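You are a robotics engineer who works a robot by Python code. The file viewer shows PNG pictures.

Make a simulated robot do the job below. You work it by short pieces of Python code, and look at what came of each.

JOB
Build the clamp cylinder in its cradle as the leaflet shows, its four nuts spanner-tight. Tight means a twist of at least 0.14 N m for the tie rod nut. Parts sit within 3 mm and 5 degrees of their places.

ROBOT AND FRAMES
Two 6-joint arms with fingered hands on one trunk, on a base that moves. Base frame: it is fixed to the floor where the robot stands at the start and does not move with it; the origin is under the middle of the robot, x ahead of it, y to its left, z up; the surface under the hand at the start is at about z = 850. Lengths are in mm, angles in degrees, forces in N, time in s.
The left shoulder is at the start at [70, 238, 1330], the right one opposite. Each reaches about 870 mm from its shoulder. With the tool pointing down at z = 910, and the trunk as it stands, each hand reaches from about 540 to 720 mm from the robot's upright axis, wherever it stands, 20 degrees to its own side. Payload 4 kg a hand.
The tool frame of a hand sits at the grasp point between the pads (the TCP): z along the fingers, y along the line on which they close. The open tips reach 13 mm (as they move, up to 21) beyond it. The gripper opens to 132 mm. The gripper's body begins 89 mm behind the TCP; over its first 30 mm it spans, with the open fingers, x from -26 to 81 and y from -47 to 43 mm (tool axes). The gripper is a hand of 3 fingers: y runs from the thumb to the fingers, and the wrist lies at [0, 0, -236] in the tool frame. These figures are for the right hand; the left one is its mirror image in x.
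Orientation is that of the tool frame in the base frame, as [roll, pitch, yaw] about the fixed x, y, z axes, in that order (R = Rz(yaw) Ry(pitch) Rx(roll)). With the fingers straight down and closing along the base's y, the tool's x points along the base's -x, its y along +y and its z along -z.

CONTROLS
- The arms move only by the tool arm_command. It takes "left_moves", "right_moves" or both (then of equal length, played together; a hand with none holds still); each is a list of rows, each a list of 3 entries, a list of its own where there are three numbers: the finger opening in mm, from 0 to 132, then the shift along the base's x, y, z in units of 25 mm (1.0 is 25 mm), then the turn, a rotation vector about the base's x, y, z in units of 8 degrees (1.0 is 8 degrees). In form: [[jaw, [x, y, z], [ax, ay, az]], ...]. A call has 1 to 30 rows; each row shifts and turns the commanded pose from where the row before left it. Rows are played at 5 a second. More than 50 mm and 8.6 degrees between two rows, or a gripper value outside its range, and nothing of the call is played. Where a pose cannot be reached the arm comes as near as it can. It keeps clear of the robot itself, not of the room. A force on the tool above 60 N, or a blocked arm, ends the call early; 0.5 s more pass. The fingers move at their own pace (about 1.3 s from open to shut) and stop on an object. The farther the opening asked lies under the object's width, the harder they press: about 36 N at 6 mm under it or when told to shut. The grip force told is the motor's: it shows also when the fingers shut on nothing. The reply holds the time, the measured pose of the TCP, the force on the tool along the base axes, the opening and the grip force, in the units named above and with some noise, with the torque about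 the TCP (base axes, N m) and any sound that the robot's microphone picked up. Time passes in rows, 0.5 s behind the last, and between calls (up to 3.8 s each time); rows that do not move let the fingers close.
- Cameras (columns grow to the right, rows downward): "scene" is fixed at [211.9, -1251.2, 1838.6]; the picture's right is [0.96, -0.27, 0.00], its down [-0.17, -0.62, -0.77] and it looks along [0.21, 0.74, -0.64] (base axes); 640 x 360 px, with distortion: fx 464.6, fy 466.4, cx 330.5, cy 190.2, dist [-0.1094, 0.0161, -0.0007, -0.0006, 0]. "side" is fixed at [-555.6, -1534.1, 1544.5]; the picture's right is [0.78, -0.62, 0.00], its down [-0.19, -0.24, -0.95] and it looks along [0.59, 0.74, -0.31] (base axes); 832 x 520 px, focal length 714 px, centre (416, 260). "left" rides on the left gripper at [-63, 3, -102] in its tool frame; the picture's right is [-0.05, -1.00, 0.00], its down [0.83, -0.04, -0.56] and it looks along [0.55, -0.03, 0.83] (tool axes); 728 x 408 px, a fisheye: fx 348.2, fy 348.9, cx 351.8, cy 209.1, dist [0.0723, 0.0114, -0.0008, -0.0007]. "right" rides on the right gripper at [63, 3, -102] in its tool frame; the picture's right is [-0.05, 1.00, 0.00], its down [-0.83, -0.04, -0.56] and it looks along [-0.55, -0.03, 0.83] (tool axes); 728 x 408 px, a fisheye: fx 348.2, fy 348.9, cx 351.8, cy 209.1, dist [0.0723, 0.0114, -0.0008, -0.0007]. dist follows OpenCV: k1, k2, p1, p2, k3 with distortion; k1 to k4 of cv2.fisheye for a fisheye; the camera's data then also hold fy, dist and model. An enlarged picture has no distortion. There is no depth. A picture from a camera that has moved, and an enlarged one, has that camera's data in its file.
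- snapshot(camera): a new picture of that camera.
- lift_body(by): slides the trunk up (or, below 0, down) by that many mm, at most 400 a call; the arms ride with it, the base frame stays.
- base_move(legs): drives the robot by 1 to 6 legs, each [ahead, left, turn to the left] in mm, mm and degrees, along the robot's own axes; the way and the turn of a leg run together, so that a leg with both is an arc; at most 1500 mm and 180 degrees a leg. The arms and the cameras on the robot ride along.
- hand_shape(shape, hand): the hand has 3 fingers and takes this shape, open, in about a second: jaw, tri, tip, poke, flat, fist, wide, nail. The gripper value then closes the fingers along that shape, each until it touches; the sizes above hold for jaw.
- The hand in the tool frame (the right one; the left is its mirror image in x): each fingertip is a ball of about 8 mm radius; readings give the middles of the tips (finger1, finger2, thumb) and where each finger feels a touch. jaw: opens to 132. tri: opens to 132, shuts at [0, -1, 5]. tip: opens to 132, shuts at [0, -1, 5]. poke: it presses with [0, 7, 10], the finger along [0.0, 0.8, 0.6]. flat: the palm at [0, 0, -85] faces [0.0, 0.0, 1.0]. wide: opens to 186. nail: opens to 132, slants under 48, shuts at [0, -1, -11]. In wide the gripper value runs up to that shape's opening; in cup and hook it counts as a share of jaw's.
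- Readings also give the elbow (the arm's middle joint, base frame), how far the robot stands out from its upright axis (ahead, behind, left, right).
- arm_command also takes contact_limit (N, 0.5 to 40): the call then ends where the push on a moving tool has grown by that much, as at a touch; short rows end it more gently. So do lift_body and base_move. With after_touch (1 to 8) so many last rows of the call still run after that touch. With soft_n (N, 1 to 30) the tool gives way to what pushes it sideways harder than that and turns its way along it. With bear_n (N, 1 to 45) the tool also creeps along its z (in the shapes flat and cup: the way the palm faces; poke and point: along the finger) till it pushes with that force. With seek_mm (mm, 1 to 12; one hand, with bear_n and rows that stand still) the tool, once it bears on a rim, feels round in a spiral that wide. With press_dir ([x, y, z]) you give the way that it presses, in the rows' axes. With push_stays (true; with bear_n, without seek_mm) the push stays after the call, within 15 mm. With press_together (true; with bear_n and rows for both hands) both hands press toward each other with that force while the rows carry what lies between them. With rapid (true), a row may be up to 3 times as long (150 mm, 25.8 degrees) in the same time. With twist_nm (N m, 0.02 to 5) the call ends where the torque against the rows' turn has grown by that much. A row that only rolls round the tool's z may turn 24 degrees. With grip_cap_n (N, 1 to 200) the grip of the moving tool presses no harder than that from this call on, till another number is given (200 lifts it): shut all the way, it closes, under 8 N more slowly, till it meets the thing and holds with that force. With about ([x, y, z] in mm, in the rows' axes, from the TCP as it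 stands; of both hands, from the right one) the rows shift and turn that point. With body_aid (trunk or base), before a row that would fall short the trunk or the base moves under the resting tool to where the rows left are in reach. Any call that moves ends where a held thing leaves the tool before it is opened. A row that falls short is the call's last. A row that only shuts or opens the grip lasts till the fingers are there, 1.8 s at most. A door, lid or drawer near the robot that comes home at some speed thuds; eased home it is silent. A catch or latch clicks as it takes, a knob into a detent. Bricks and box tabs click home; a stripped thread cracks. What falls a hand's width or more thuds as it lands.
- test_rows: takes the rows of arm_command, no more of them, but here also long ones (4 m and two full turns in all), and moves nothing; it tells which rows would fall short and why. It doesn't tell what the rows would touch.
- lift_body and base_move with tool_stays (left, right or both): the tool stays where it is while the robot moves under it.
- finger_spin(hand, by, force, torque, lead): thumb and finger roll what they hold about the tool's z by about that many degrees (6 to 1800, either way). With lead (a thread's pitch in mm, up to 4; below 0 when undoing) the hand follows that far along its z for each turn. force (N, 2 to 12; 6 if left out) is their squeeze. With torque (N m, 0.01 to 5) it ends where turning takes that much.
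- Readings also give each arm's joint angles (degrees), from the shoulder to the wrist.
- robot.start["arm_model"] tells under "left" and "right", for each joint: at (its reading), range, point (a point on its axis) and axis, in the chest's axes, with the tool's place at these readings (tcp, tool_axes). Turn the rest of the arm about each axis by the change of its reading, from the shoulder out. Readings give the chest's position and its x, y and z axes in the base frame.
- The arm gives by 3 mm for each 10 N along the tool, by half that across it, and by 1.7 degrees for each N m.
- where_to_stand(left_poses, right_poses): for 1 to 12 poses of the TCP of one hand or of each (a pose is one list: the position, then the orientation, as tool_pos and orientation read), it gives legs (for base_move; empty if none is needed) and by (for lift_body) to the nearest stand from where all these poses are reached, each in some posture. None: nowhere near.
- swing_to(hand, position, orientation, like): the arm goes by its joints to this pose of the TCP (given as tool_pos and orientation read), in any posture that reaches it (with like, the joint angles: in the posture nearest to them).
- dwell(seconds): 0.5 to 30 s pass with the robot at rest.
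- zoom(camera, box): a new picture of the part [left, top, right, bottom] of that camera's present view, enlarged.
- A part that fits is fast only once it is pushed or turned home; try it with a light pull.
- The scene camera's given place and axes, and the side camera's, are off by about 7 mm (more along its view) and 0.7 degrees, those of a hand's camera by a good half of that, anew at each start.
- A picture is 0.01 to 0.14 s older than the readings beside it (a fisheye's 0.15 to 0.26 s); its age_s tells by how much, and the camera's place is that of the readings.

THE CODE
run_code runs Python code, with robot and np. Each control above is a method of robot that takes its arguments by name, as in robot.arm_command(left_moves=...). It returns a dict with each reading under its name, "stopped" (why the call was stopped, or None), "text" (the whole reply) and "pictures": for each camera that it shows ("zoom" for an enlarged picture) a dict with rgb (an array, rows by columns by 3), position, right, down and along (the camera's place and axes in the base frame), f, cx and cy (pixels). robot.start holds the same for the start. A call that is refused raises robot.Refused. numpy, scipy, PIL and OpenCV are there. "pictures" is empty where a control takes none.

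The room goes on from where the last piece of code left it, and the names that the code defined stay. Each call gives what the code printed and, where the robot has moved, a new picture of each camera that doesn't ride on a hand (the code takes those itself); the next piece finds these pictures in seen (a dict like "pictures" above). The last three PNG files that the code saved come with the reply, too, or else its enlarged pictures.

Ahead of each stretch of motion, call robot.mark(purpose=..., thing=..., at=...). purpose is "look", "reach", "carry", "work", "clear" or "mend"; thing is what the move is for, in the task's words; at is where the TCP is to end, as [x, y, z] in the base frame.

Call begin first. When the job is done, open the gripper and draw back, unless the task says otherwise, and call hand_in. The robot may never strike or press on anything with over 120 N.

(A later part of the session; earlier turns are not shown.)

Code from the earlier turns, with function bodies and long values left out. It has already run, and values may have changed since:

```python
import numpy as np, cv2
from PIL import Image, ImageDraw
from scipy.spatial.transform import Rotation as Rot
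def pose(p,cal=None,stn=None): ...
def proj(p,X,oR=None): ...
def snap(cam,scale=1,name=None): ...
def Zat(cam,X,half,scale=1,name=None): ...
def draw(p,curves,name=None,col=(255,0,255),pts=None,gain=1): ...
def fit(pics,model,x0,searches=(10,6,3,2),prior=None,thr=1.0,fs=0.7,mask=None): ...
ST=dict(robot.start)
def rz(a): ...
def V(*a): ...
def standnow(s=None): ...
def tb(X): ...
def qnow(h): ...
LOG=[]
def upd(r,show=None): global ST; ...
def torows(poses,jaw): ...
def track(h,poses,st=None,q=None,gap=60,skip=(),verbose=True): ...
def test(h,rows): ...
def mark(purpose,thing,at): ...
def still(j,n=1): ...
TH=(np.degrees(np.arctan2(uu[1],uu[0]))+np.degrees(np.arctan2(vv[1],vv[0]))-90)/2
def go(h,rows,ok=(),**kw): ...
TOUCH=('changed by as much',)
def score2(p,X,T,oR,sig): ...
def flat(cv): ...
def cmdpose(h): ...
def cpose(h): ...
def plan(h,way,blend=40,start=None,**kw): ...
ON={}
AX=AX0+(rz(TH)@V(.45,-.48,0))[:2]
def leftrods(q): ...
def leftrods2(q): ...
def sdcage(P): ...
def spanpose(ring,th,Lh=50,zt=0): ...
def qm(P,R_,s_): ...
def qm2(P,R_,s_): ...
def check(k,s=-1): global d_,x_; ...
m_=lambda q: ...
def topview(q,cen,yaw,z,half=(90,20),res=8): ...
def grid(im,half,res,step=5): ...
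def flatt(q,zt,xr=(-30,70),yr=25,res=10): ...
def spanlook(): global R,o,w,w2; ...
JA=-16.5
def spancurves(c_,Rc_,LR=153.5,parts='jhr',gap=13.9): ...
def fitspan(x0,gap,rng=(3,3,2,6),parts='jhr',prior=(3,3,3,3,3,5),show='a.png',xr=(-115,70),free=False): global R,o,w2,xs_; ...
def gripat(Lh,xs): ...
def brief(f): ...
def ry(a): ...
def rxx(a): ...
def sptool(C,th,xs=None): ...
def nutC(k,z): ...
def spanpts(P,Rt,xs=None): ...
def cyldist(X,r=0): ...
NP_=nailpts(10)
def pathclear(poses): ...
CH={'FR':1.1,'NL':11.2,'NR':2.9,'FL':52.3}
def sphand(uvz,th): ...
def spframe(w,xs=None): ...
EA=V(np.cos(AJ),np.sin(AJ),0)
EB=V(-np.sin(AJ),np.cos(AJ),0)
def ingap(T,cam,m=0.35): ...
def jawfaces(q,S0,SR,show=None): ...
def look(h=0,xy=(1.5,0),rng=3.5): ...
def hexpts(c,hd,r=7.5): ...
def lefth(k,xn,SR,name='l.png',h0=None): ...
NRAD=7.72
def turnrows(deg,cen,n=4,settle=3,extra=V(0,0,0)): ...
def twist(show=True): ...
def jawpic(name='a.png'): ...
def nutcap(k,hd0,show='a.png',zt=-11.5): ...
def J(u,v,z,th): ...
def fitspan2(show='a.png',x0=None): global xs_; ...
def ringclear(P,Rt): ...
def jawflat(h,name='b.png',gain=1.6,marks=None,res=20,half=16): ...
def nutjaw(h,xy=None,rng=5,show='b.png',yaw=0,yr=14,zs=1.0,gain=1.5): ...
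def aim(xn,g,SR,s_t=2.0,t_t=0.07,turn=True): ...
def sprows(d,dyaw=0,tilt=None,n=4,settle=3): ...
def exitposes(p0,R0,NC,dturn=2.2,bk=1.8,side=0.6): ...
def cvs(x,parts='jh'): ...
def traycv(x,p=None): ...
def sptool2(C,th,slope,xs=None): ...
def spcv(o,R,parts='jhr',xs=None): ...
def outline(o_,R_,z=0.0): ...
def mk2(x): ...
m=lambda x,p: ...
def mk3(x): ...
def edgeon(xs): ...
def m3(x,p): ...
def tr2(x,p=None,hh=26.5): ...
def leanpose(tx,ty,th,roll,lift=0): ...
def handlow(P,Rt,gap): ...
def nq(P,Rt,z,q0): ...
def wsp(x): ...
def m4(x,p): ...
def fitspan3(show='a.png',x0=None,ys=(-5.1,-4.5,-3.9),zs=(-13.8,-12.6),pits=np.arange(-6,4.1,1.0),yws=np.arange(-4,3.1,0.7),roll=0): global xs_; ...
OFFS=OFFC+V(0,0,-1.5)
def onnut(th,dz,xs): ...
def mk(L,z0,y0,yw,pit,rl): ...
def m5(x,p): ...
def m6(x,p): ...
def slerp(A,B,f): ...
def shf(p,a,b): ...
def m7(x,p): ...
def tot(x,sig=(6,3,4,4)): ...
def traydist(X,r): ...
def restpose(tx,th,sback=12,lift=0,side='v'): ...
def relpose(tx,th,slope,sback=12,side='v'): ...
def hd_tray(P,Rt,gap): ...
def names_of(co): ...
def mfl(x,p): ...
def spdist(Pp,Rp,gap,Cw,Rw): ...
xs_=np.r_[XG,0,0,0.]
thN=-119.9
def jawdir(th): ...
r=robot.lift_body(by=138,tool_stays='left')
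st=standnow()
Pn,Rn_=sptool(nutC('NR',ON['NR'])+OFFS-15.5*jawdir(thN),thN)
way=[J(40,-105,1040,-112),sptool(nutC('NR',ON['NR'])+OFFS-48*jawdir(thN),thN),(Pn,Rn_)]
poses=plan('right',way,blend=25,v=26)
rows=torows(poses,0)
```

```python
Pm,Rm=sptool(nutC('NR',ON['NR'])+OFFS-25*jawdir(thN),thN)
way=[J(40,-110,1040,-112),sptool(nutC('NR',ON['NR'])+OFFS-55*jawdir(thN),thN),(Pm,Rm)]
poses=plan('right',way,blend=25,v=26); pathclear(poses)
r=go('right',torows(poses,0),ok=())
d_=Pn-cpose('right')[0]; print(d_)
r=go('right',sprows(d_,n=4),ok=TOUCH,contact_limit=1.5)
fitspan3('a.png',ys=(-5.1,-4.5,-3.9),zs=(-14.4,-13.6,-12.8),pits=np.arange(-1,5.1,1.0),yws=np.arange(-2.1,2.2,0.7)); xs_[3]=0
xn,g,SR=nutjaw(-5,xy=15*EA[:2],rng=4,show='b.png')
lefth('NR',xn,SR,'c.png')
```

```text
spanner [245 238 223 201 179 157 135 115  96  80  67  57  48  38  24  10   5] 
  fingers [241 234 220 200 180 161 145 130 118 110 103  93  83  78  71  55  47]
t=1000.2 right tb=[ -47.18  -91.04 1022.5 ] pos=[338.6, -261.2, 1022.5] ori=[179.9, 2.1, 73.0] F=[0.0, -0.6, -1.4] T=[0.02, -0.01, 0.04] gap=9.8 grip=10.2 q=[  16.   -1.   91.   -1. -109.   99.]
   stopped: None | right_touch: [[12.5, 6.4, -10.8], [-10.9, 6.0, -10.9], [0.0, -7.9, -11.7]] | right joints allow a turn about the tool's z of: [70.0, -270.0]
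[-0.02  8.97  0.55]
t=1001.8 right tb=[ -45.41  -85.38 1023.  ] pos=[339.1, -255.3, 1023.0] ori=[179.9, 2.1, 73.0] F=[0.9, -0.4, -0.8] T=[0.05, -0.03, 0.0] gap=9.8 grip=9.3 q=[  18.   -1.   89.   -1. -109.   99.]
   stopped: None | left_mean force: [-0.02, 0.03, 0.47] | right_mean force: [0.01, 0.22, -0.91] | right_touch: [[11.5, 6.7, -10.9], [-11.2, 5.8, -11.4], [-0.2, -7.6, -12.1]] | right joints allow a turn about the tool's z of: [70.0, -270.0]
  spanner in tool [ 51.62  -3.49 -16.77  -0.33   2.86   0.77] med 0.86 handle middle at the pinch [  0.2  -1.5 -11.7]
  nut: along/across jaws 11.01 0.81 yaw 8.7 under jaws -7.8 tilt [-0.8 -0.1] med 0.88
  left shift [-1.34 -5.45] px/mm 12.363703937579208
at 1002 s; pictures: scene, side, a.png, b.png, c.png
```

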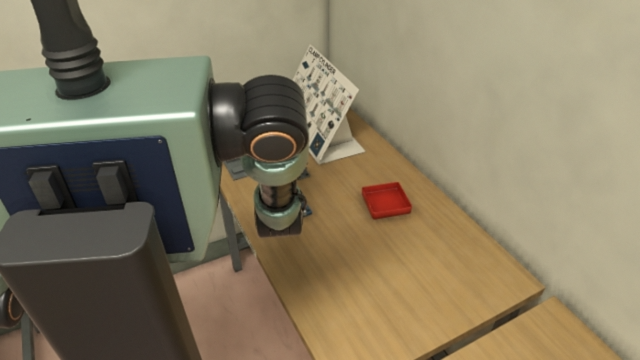

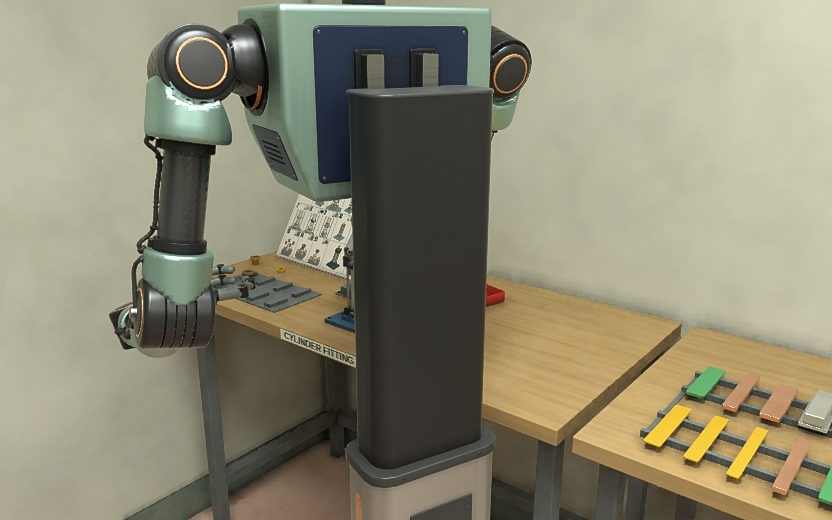

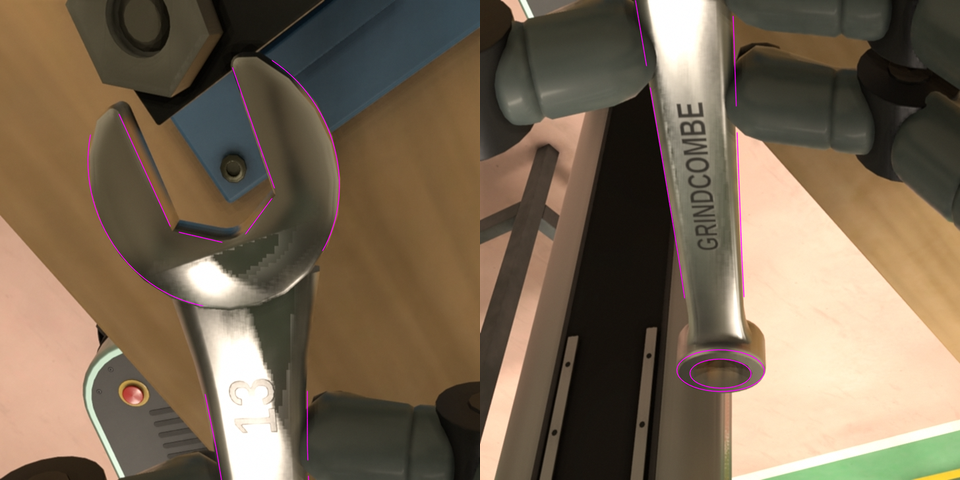

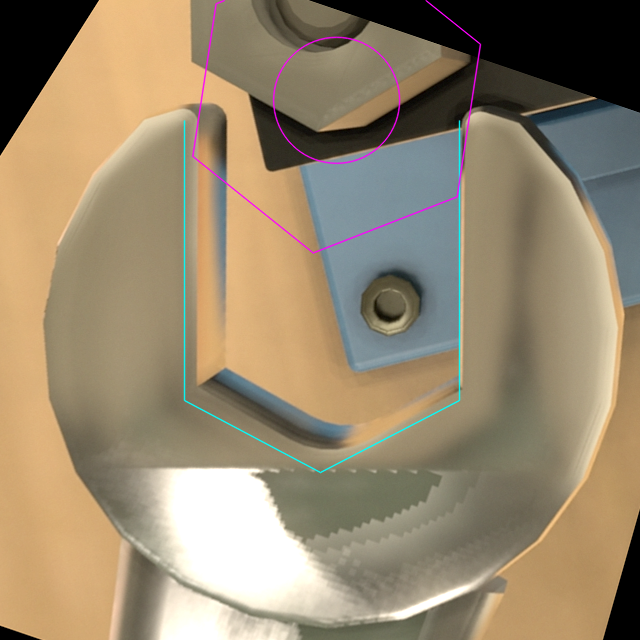

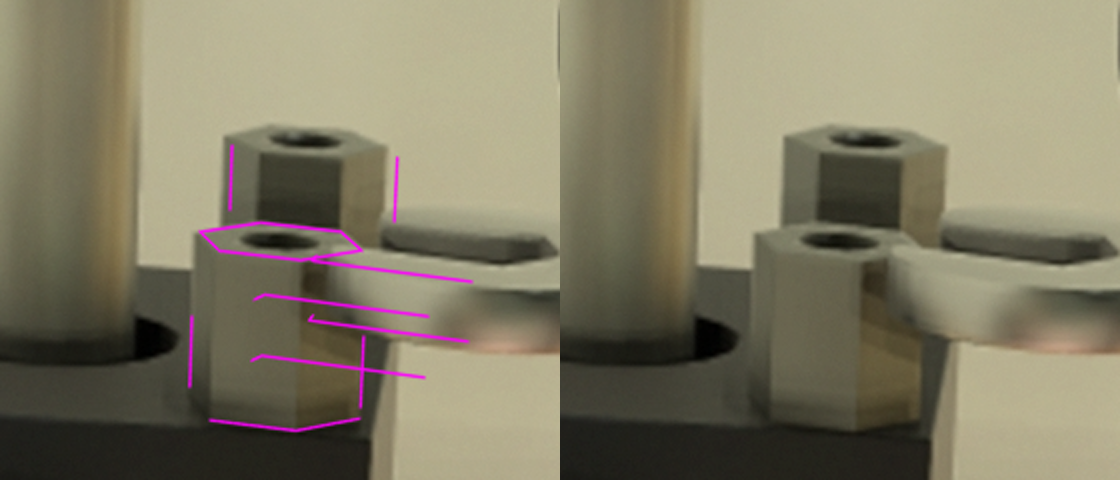

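```python
def nutfront(h,s0,t0=0,rng=2.5,yr=8,zs=0.7,show='b.png',gain=1.5):
    w=snap('right'); S0,SR=spframe(w)
    q=Zat('right',S0+SR@(min(s0-3,11)*EA+V(0,0,1)),14)
    S0,SR=spframe(q); OR=pose(q); cam=SR.T@(OR[0]-S0)
    up=SR.T@V(0,0,-1); Rn=Rot.align_vectors([up],[[0,0,1]])[0].as_matrix()
    H_,W_=q['rgb'].shape[:2]; lit=cv2.erode((q['rgb'].astype(int).sum(2)>6).astype(np.uint8),np.ones((25,25),np.uint8))
    def curves(x):
        c=V(x[0],x[1],x[2]); an=np.radians(JA+x[3]+np.arange(7)*60)
        H=c+np.c_[NRAD*np.cos(an),NRAD*np.sin(an),0*an+0.55]@Rn.T
        cv=[np.linspace(H[i]*0.9+H[i+1]*0.1,H[i]*0.1+H[i+1]*0.9,16) for i in range(6)]
        t=np.radians(np.arange(0,361,8))
        cv.append(c+np.c_[3.15*np.cos(t),3.15*np.sin(t),0*t+0.3]@Rn.T)
        cv.append(c+np.c_[2.07*np.cos(t),2.07*np.sin(t),0*t+2.2]@Rn.T)
        return cv
    def cutm(x,only=None):
        keep=[]
        for i,c in enumerate(curves(x)):
            if only and i not in only: continue
            uv=proj(q,S0+c@SR.T); ok=(uv[:,0]>10)&(uv[:,0]<W_-10)&(uv[:,1]>10)&(uv[:,1]<H_-10)
            ok&=lit[np.clip(uv[:,1].astype(int),0,H_-1),np.clip(uv[:,0].astype(int),0,W_-1)]>0
            ok&=ingap(c,cam,0.6)|(c@EA>11.5); j=0
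            while j<len(c):
                if ok[j]:
                    e=j
                    while e<len(c) and ok[e]: e+=1
                    if e-j>=4: keep.append((i,j,e))
                    j=e
                else: j+=1
        return keep
    def sc_(y,only,sig):
        cv=curves(y); kp=cutm(y,only)
        if not kp: return 0
        X,T=flat([S0+cv[i][a:b]@SR.T for i,a,b in kp]); return score2(q,X,T,OR,sig)*np.sqrt(len(X))
    x=np.r_[(s0*EA+t0*EB)[:2],5+h,0]
    x=max((x+np.r_[dx,dy,0,0] for dx in np.arange(-rng,rng+.01,0.25) for dy in np.arange(-rng,rng+.01,0.25)),key=lambda y:sc_(y,None,4))
    ray=(x[:3]-cam)/(x[2]-cam[2])
    x=max((np.r_[x[:3]+ray*dz,a] for dz in np.arange(-2,2.1,1)*zs for a in np.arange(-yr,yr+.1,1)),key=lambda y:sc_(y,None,3))
    for it in range(2):
        kp=cutm(x); m=lambda y,p:[S0+curves(y)[i][a:b]@SR.T for i,a,b in kp]
        x,inf=fit([q],m,x,searches=(8,5,4) if it==0 else (4,3),prior=(2,2,zs,4))
    g=x[:3]+up*(5-x[2])/up[2]; hh=(x[:3]-V(0,0,5))@up
    print('  nut: along/across jaws %.2f %.2f yaw %.1f under jaws %.1f'%(g@EA,g@EB,x[3],hh),'tilt',np.degrees(up[:2]).round(1),'med %.2f'%inf['med'])
    if show:
        jo=[S0+np.array([s*EA+t*EB for s,t in [(16,-6.8),(-4,-6.8),(-7.6,0),(-4,6.95),(16,6.95)]])@SR.T]
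        Image.fromarray(np.asarray(draw(q,m(x,q)+jo,gain=gain))).save(show)
    return x,g,SR
xn,g,SR=nutfront(-4.5,17,-0.4)
lefth('NR',xn,SR,'c.png')
```

```text
nut: along/across jaws 16.98 -1.29 yaw -0.9 under jaws -3.3 tilt [-0.8 -0.1] med 0.32
  left shift [-1.34 -5.46] px/mm 12.363703937579208
at 1002 s; pictures: b.png, c.png
```

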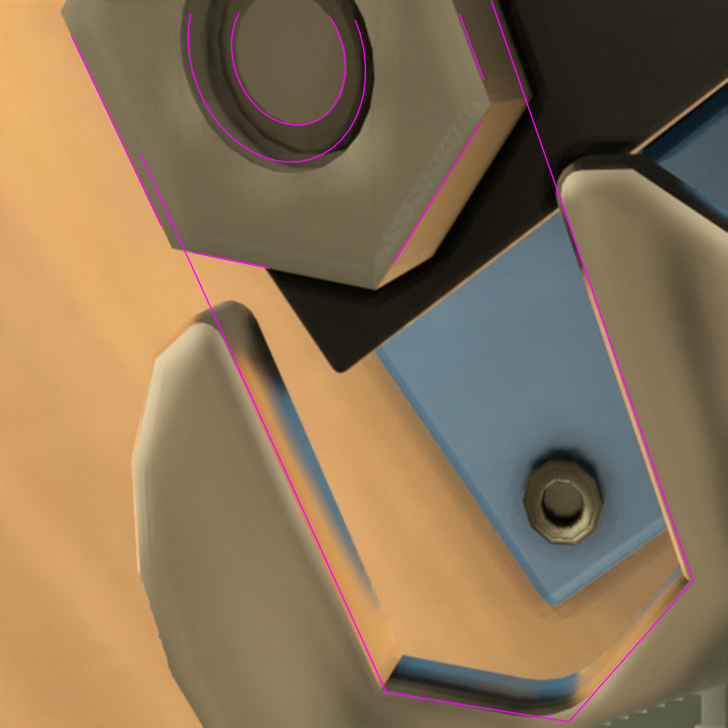

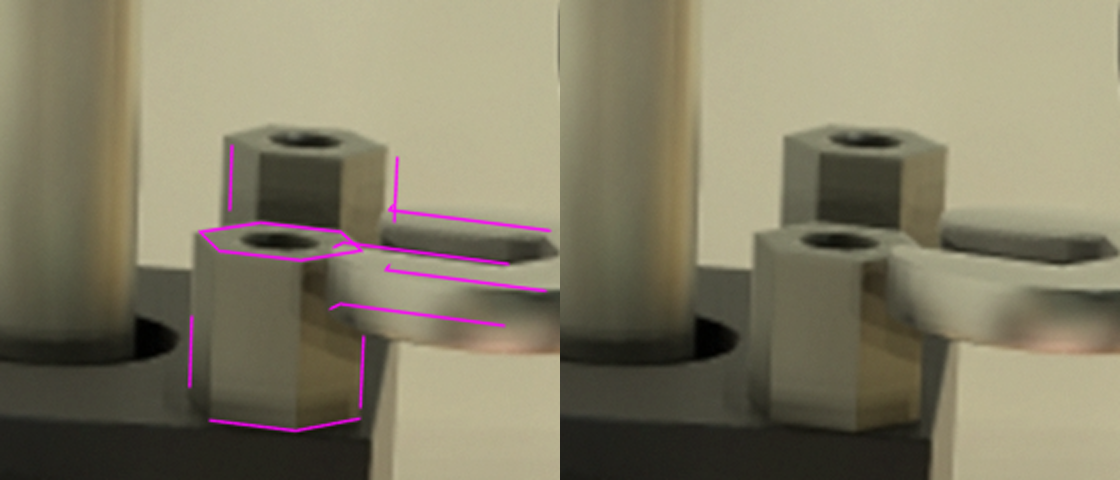

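```python
mark('work','spanner onto the near-right tie rod nut',Pn+15*jawdir(thN))
d_,dy_,tl_=aim(xn,g,SR,s_t=14.3); d_[2]=-2.8; print(d_,dy_,tl_)
r=go('right',sprows(d_,dy_,tl_,n=4),ok=TOUCH,contact_limit=1.5)
fitspan3('a.png',ys=(-5.1,-4.5,-3.9),zs=(-14.4,-13.6,-12.8),pits=np.arange(0,6.1,1.0),yws=np.arange(-1.4,2.2,0.7)); xs_[3]=0
xn,g,SR=nutfront(-6,14.5,0)
lefth('NR',xn,SR,'c.png')
```

```text
[-1.05  2.71 -2.8 ] 0.9428610924375452 [-0.72  0.29  0.  ]
t=1003.4 right tb=[ -44.75  -81.95 1020.1 ] pos=[339.0, -251.8, 1020.1] ori=[180.0, 2.6, 73.5] F=[0.0, -0.5, -0.4] T=[0.02, -0.02, 0.05] gap=9.4 grip=10.1 q=[  18.   -1.   88.   -1. -109.   98.]
   stopped: None | left_mean force: [-0.09, 0.1, 0.12] | right_mean force: [-0.38, -0.1, -0.73] | right_touch: [[12.1, 6.7, -12.0], [-10.8, 5.7, -10.9], [0.1, -8.0, -12.2]] | right joints allow a turn about the tool's z of: [70.0, -270.0]
  spanner in tool [ 51.27  -4.03 -15.     0.42   2.27   0.43] med 0.80 handle middle at the pinch [  0.1  -1.7 -10.4]
  nut: along/across jaws 14.39 0.27 yaw -0.2 under jaws -7.9 tilt [ 0.3 -0.1] med 0.45
  left shift [-2.06 -5.44] px/mm 12.36354531991882
at 1003 s; pictures: scene, side, a.png, b.png, c.png
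```

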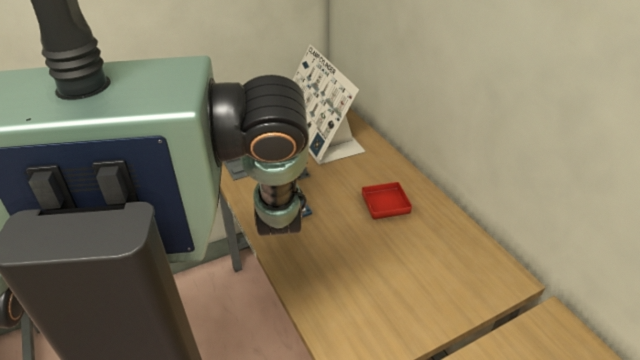

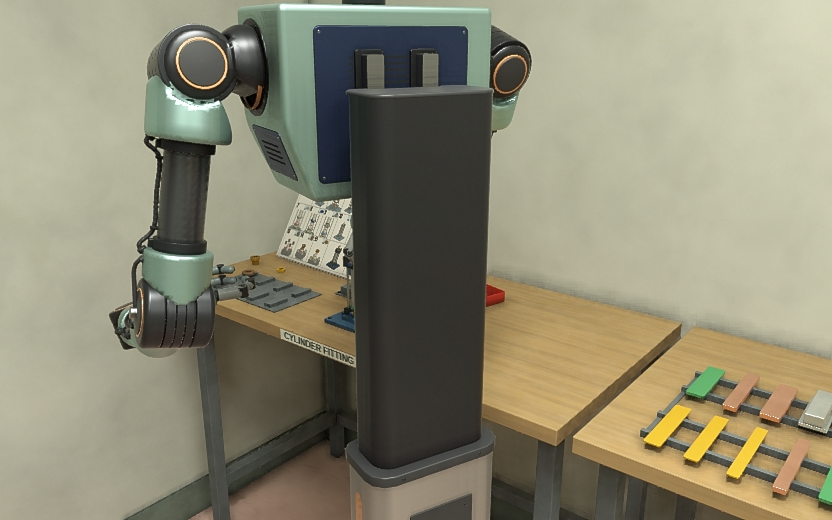

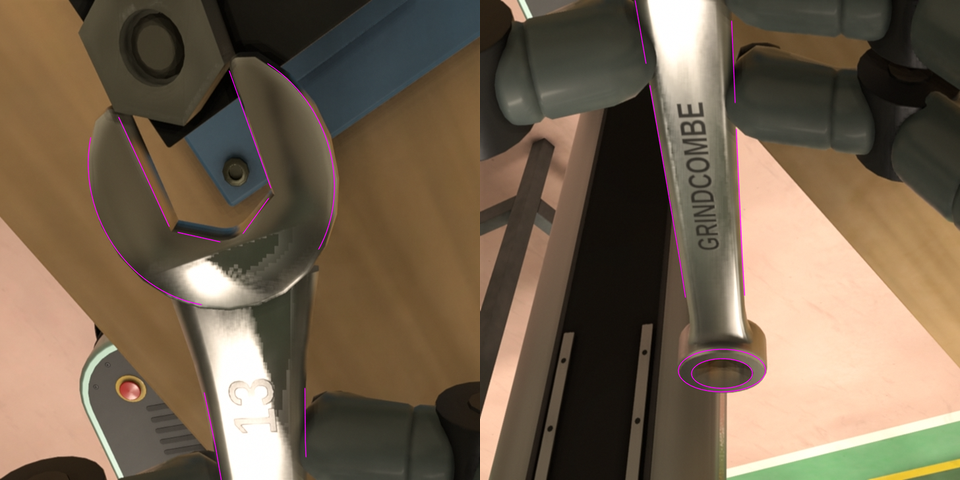

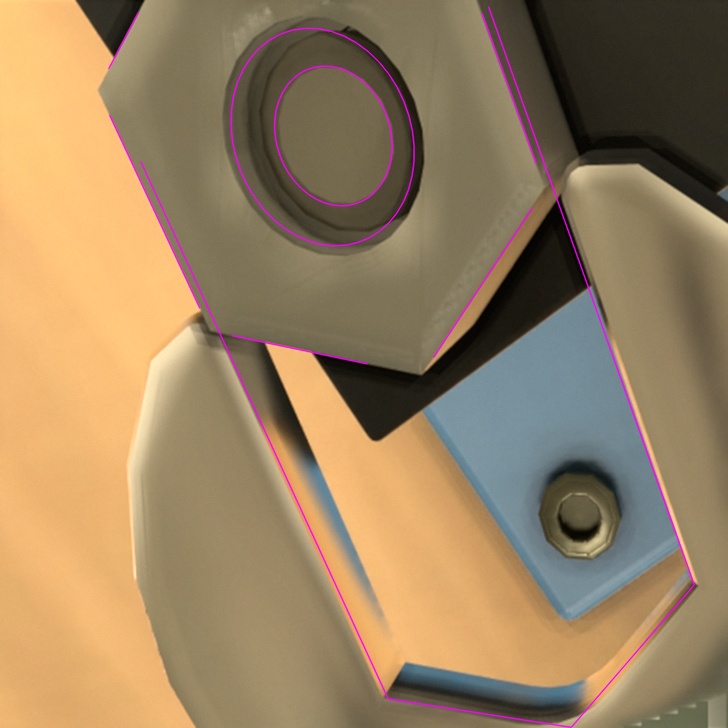

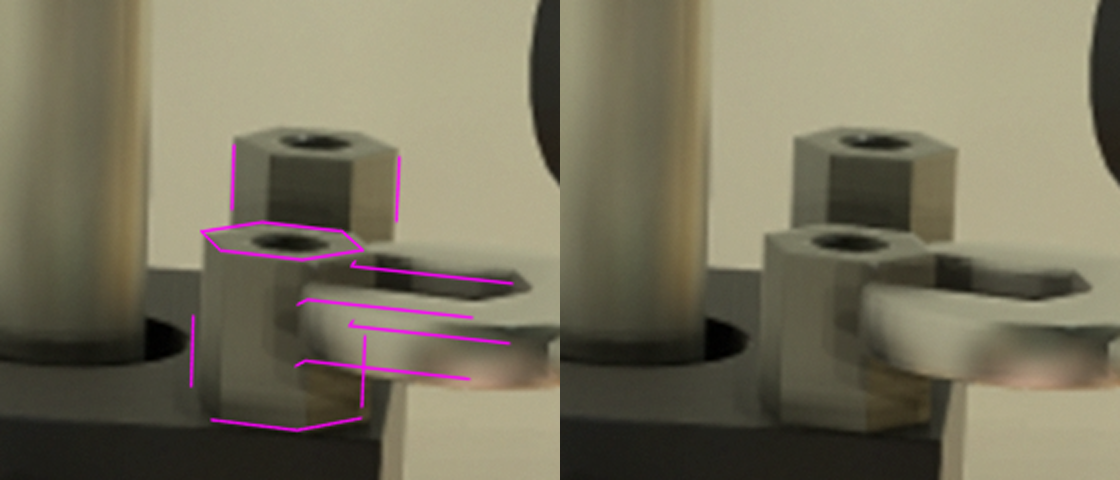

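```python
d_,dy_,tl_=aim(xn,g,SR,s_t=1.2,t_t=0.2,turn=False); print(d_)
r=go('right',sprows(d_,0,None,n=7),ok=TOUCH,contact_limit=1.5)
fitspan3('a.png',ys=(-5.1,-4.5,-3.9),zs=(-14.4,-13.6,-12.8),pits=np.arange(0,6.1,1.0),yws=np.arange(-1.4,2.2,0.7)); xs_[3]=0
xn,g,SR=nutfront(-7,1.5,0,rng=3)
lefth('NR',xn,SR,'c.png')
```

```text
[ 0.2  13.18  0.  ]
t=1005.7 right tb=[ -41.89  -69.06 1018.7 ] pos=[339.0, -238.6, 1018.7] ori=[180.0, 2.6, 73.5] F=[-0.5, -1.4, -0.9] T=[0.02, -0.01, 0.03] gap=9.3 grip=10.4 q=[  21.   -1.   84.   -1. -107.   98.]
   stopped: stopped in row 9 (right hand): the force on the tool changed by as much as was asked; the commanded pose now lies on the row's line, as far along as the tool got | left_mean force: [0.53, 0.03, 0.03] | right_mean force: [-0.29, -1.76, -0.84] | right_touch: [[12.5, 7.1, -11.2], [-11.2, 6.5, -10.6], [-0.4, -8.2, -12.6]] | right joints allow a turn about the tool's z of: [70.0, -270.0] | stopped in row 9 (right hand): the force on the tool changed by as much as was asked; the commanded pose now lies on the row's line, as far along as the tool got
  spanner in tool [ 50.86  -3.7  -14.79   1.57   1.83   0.5 ] med 0.81 handle middle at the pinch [  0.1  -1.5 -10.6]
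  nut: along/across jaws 1.57 -0.01 yaw -0.2 under jaws -9.0 tilt [ 0.7 -0. ] med 0.26
  left shift [-2.33 -5.42] px/mm 12.36091682514088
at 1006 s; pictures: scene, side, a.png, b.png, c.png
```

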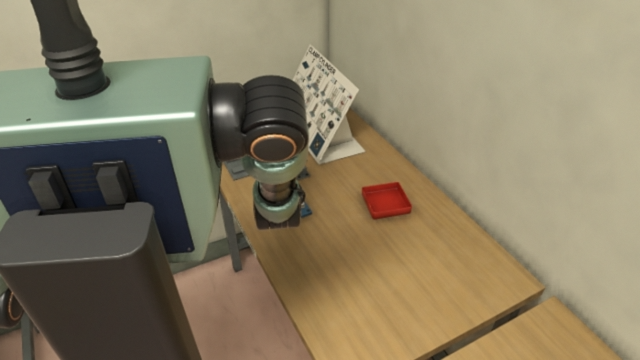

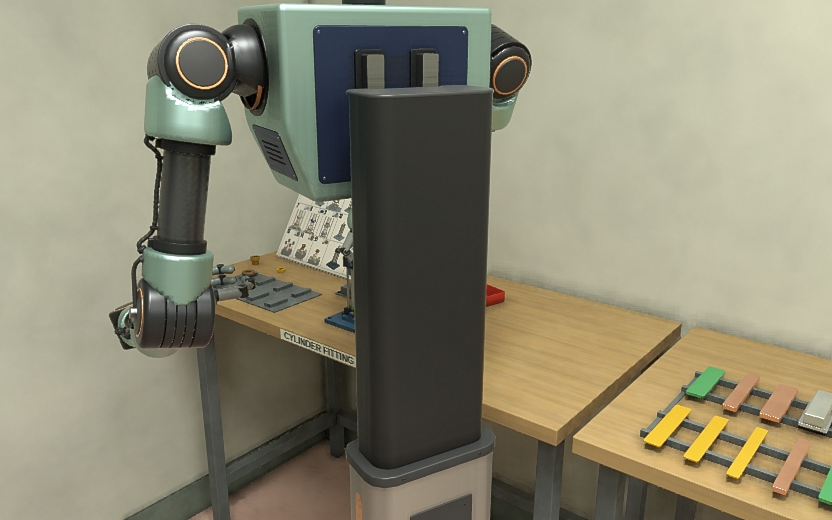

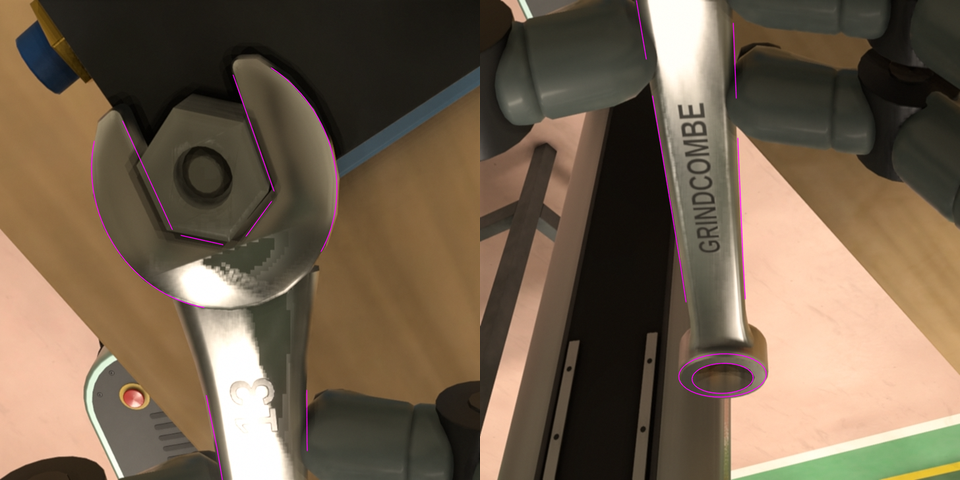

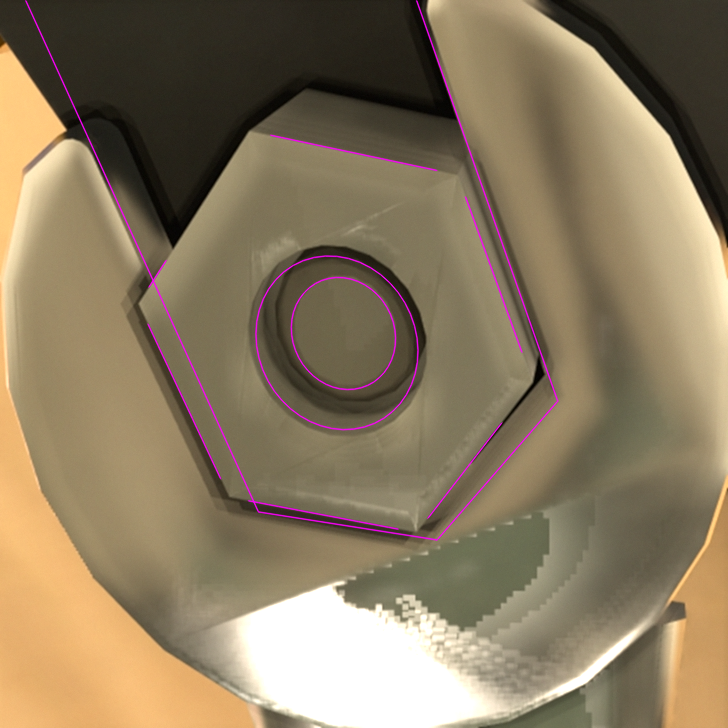

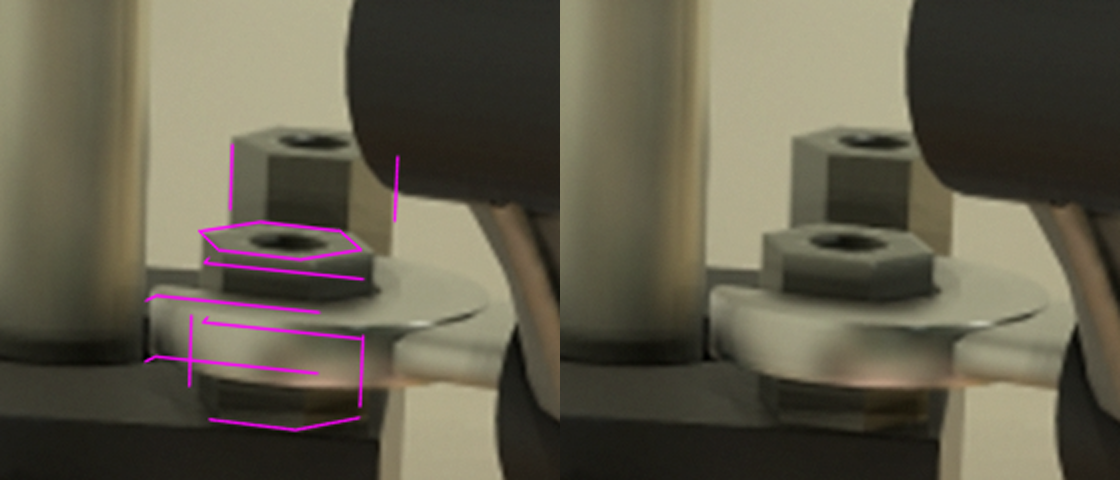

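```python
NC=V(52.4,-4.1,-14)
twist()
mark('work','tighten the near-right tie rod nut with the spanner',sptool(nutC('NR',1036)+OFFS,-150)[0])
r=go('right',turnrows(-28,NC*V(0.92,1,1),7),ok=TOUCH+('torque','twist'),twist_nm=0.2)
twist()
nutcap('NR',16.6-22,'a.png',zt=-18)
b=Zat('left',V(AX[0],AX[1],960),120,1,'b.png')
```

```text
twist 0.034 (couple 0.030, sideways 0.22 N, along -1.73 N, z -0.84) heading -119.0 [[11.8, 13.0, -10.7], [-11.9, 11.9, -10.9], [0.0, -13.7, -11.4]]
t=1007.8 right tb=[ -59.27  -55.48 1017.3 ] pos=[319.1, -229.1, 1017.3] ori=[179.6, 2.7, 45.5] F=[0.6, -2.0, 0.0] T=[0.03, -0.01, 0.07] gap=9.5 grip=9.9 q=[  22.   -4.   82.   -2. -106.  127.]
   stopped: None | left_mean force: [-0.21, -0.04, -0.01] | right_mean force: [0.68, -1.92, -0.62] | right_touch: [[10.7, 6.0, -10.9], [-11.7, 7.0, -10.3], [1.9, -8.3, -11.7]] | right joints allow a turn about the tool's z of: [40.0, -300.0]
  twist 0.163 (couple 0.070, sideways 1.83 N, along -0.86 N, z -0.62) heading -147.0 [[11.8, 12.0, -11.2], [-11.4, 12.6, -10.9], [0.0, -13.7, -11.4]]
  nut heading -4.0 cap yaw -0.9 (edges 8.2 8.6) -> against cap -3.1; nut in tool [ 52.4  -7.2 -22.6] med 0.81 0.08
at 1008 s; pictures: scene, side, a.png, b.png
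```

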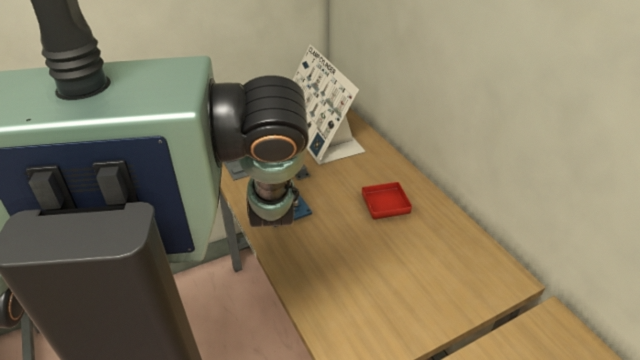

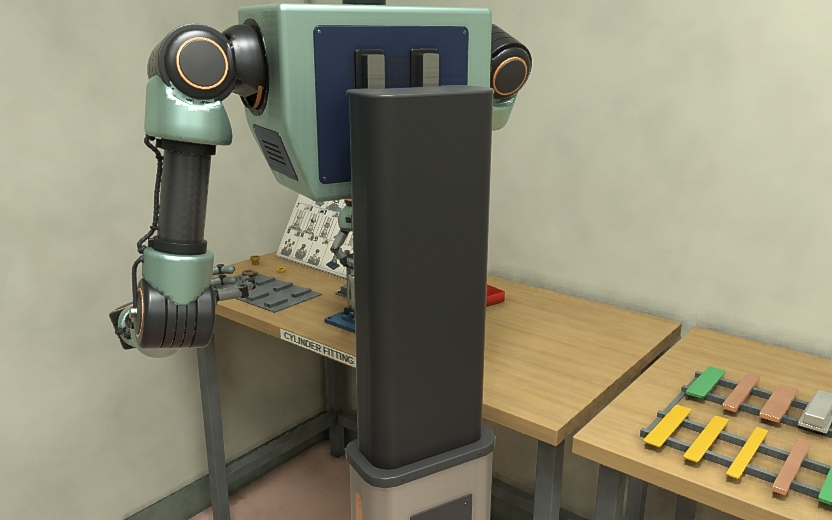

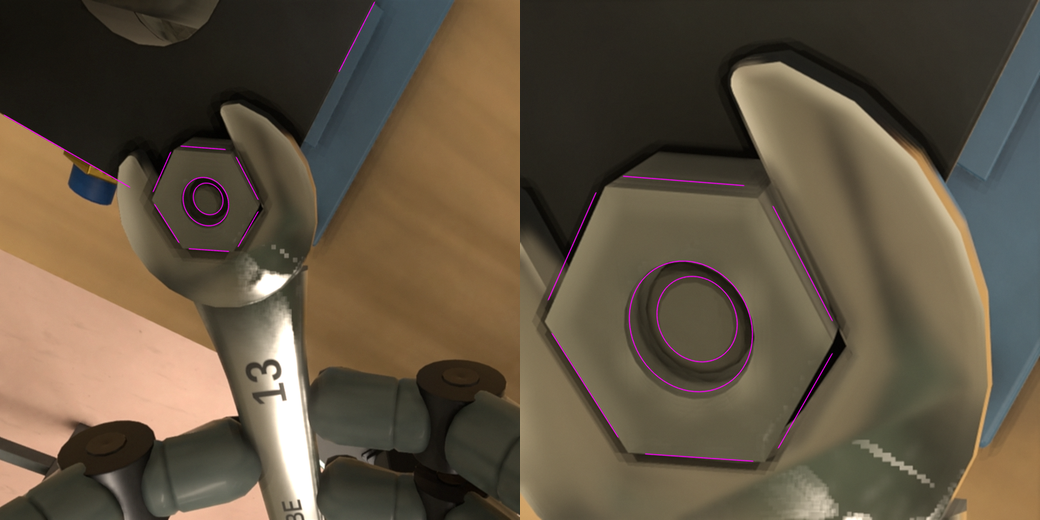

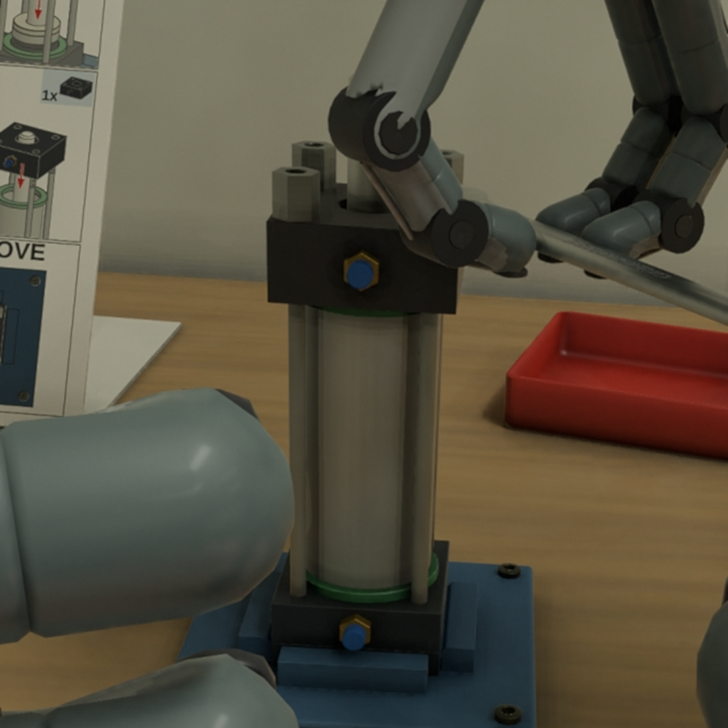

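```python
fitspan3('a.png',ys=(-5.1,-4.5,-3.9),zs=(-14.4,-13.6,-12.8),pits=np.arange(0,7.1,1.0),yws=np.arange(-4.2,1.2,0.7)); xs_[3]=0
print(cmdpose('right'),ST['right_tool_pos'],ST['chest position'],ST['trunk travel left (down, up)'])
Pp,Rp=cpose('right')
for a_ in (0,-10,-20,-30):
    c_=Rp@NC; P2=Pp+c_-rz(a_)@c_; R2=rz(a_)@Rp
    print(a_,cyldist(P2+NP_[:,:3]@R2.T,NP_[:,3]).round(1))
```

```text
spanner in tool [ 50.42  -7.59 -15.89  -0.23   2.79  -4.17] med 0.50 handle middle at the pinch [  0.5  -1.2 -11. ]
[ 317.67 -228.65 1018.83] [319.1, -229.1, 1017.3] [38.7, -713.8, 1492.5] [-938.0, 2.0]
0 20.5
-10 18.3
-20 15.7
-30 12.2
at 1008 s; pictures: scene, side, a.png
```

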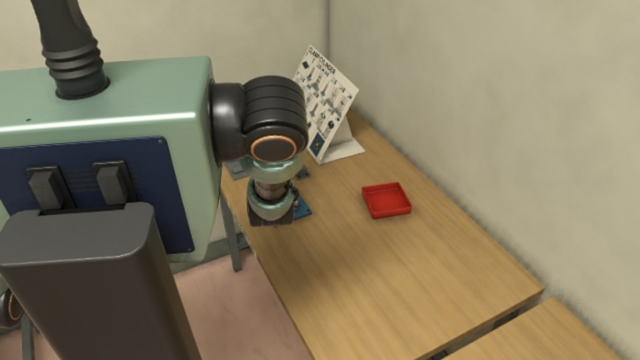

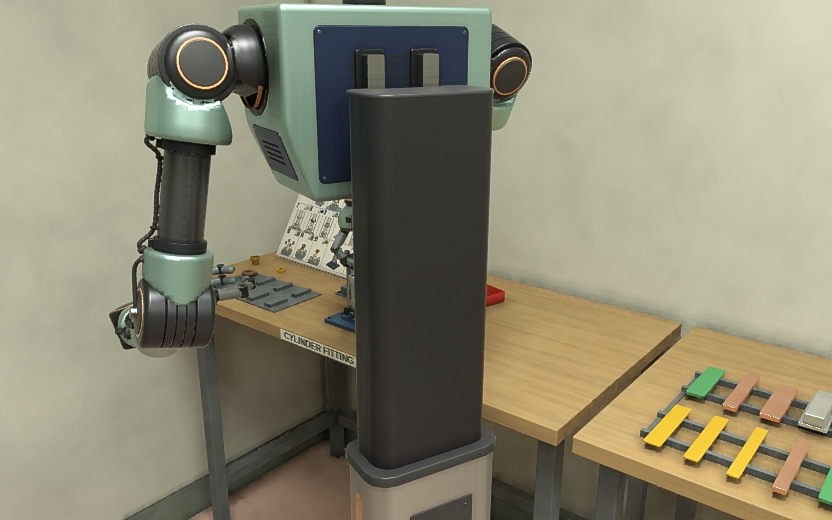

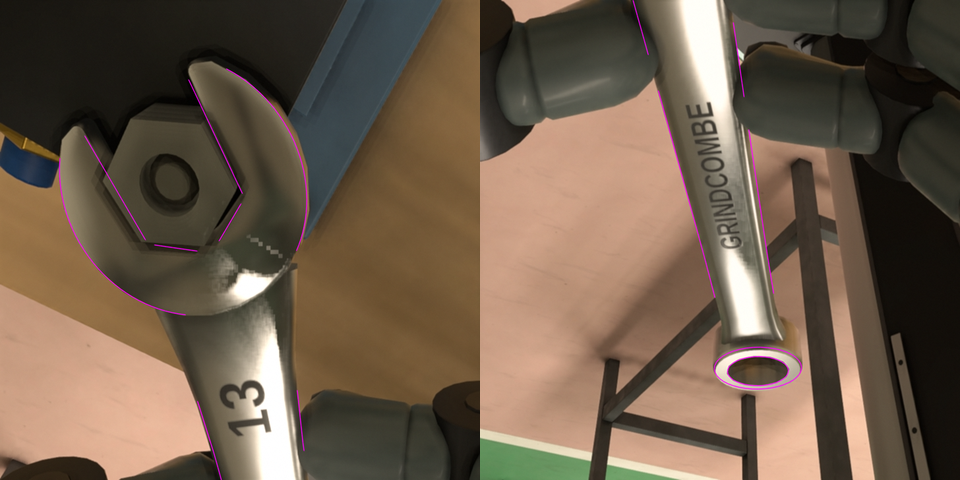

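```python
NC=V(52.2,-7.6,-14)
r=go('right',turnrows(-18,NC*V(0.92,1,1),6,extra=V(0,0,0.8)),ok=TOUCH+('torque','twist'),twist_nm=0.16)
twist()
nutcap('NR',-4-14,'a.png',zt=-18)
fitspan3('b.png',ys=(-5.1,-4.5,-3.9),zs=(-14.4,-13.6,-12.8),pits=np.arange(0,7.1,1.0),yws=np.arange(-9.1,-2,0.7)); xs_[3]=0
b=Zat('left',V(AX[0],AX[1],960),120,1,'c.png')
```

```text
t=1009.7 right tb=[ -67.65  -41.53 1019.2 ] pos=[307.9, -217.3, 1019.2] ori=[179.7, 2.6, 27.7] F=[1.7, -2.3, -2.3] T=[0.01, -0.01, 0.07] gap=9.6 grip=10.0 q=[  23.   -5.   80.   -3. -105.  145.]
   stopped: None | left_mean force: [0.35, 0.16, 0.53] | right_mean force: [1.6, -2.17, -1.35] | right_touch: [[11.1, 6.2, -10.2], [-12.1, 8.6, -11.1], [1.5, -7.5, -12.3]] | right joints allow a turn about the tool's z of: [20.0, -310.0]
  twist 0.214 (couple 0.070, sideways 2.66 N, along 0.47 N, z -1.35) heading -164.8 [[11.8, 12.0, -11.2], [-12.2, 13.9, -10.6], [0.0, -13.7, -11.4]]
  nut heading -19.4 cap yaw -1.5 (edges 8.2 9.6) -> against cap -17.9; nut in tool [ 52.4  -9.  -21.6] med 0.76 0.06
  spanner in tool [ 50.47  -9.48 -14.76  -0.65   1.86  -6.37] med 0.47 handle middle at the pinch [  0.7  -1.2 -10.7]
at 1010 s; pictures: scene, side, a.png, b.png, c.png
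```

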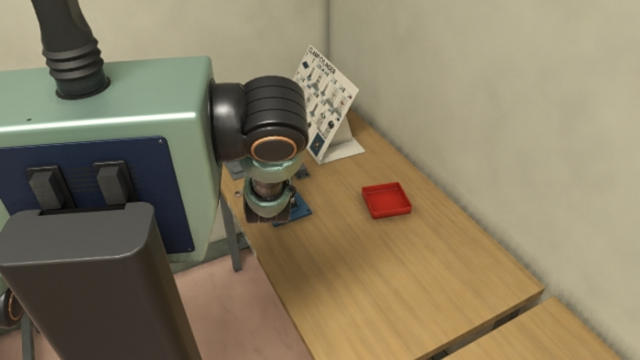

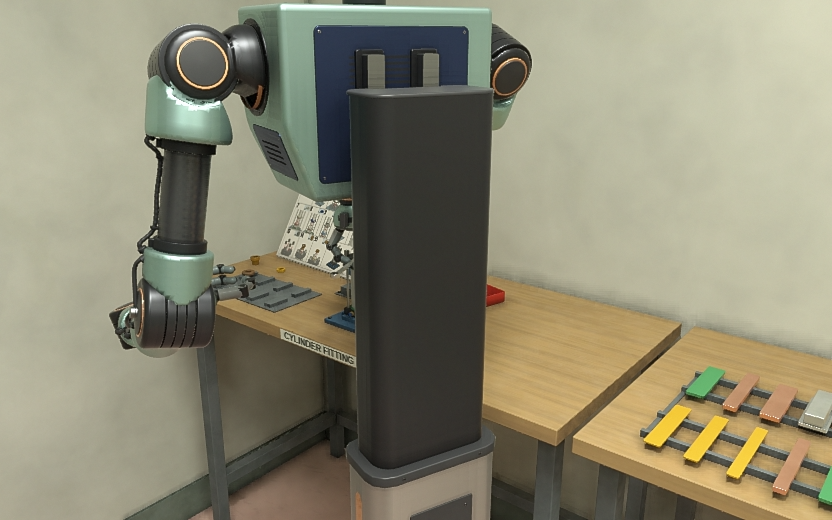

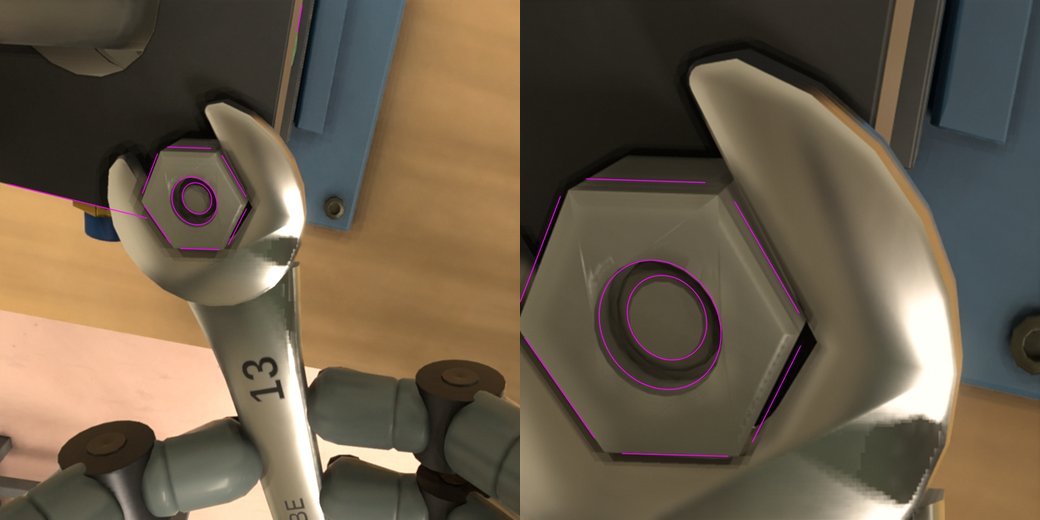

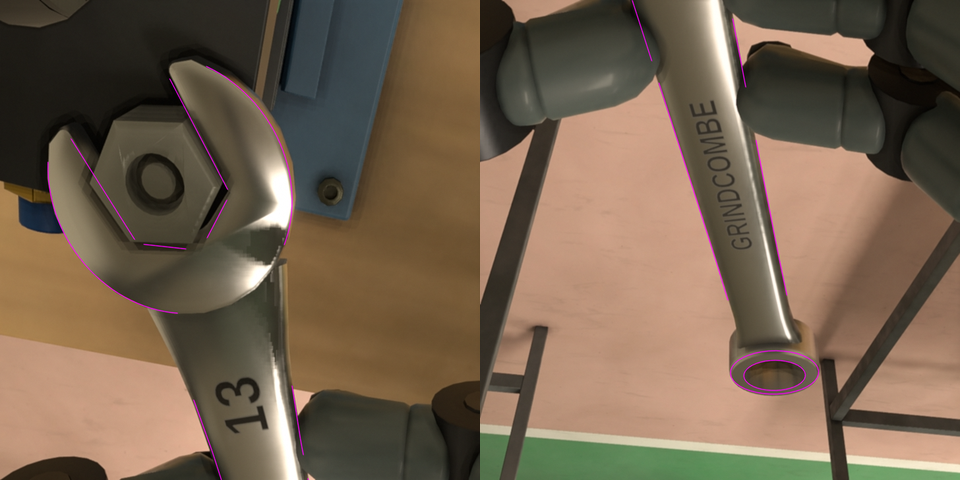

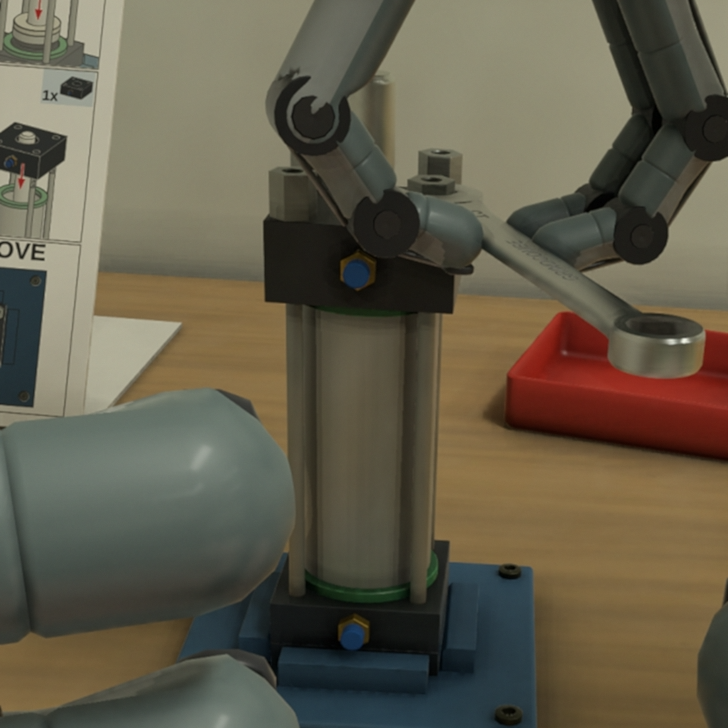

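```python
print(len(LOG),type(LOG[-1]), LOG[-1].keys() if hasattr(LOG[-1],'keys') else LOG[-1])
```

```text
290 <class 'dict'> dict_keys(['stopped', 'text', 't', 'left_tool_pos', 'left_orientation', 'left_contact_force', 'left_mean force', 'left_ft_torque', 'left_finger_gap', 'left_finger_force', 'left_shape', 'left_fingertips', 'left_joint angles', 'left_elbow', 'right_tool_pos', 'right_orientation', 'right_contact_force', 'right_mean force', 'right_ft_torque', 'right_finger_gap', 'right_finger_force', 'right_shape', 'right_fingertips', 'right_touch', 'right_joint angles', 'right_elbow', "right joints allow a turn about the tool's z of", 'trunk travel left (down, up)', 'robot x, y, heading', 'stands out', 'chest position', 'chest axes'])
at 1010 s; pictures: none, as the robot has not moved
```

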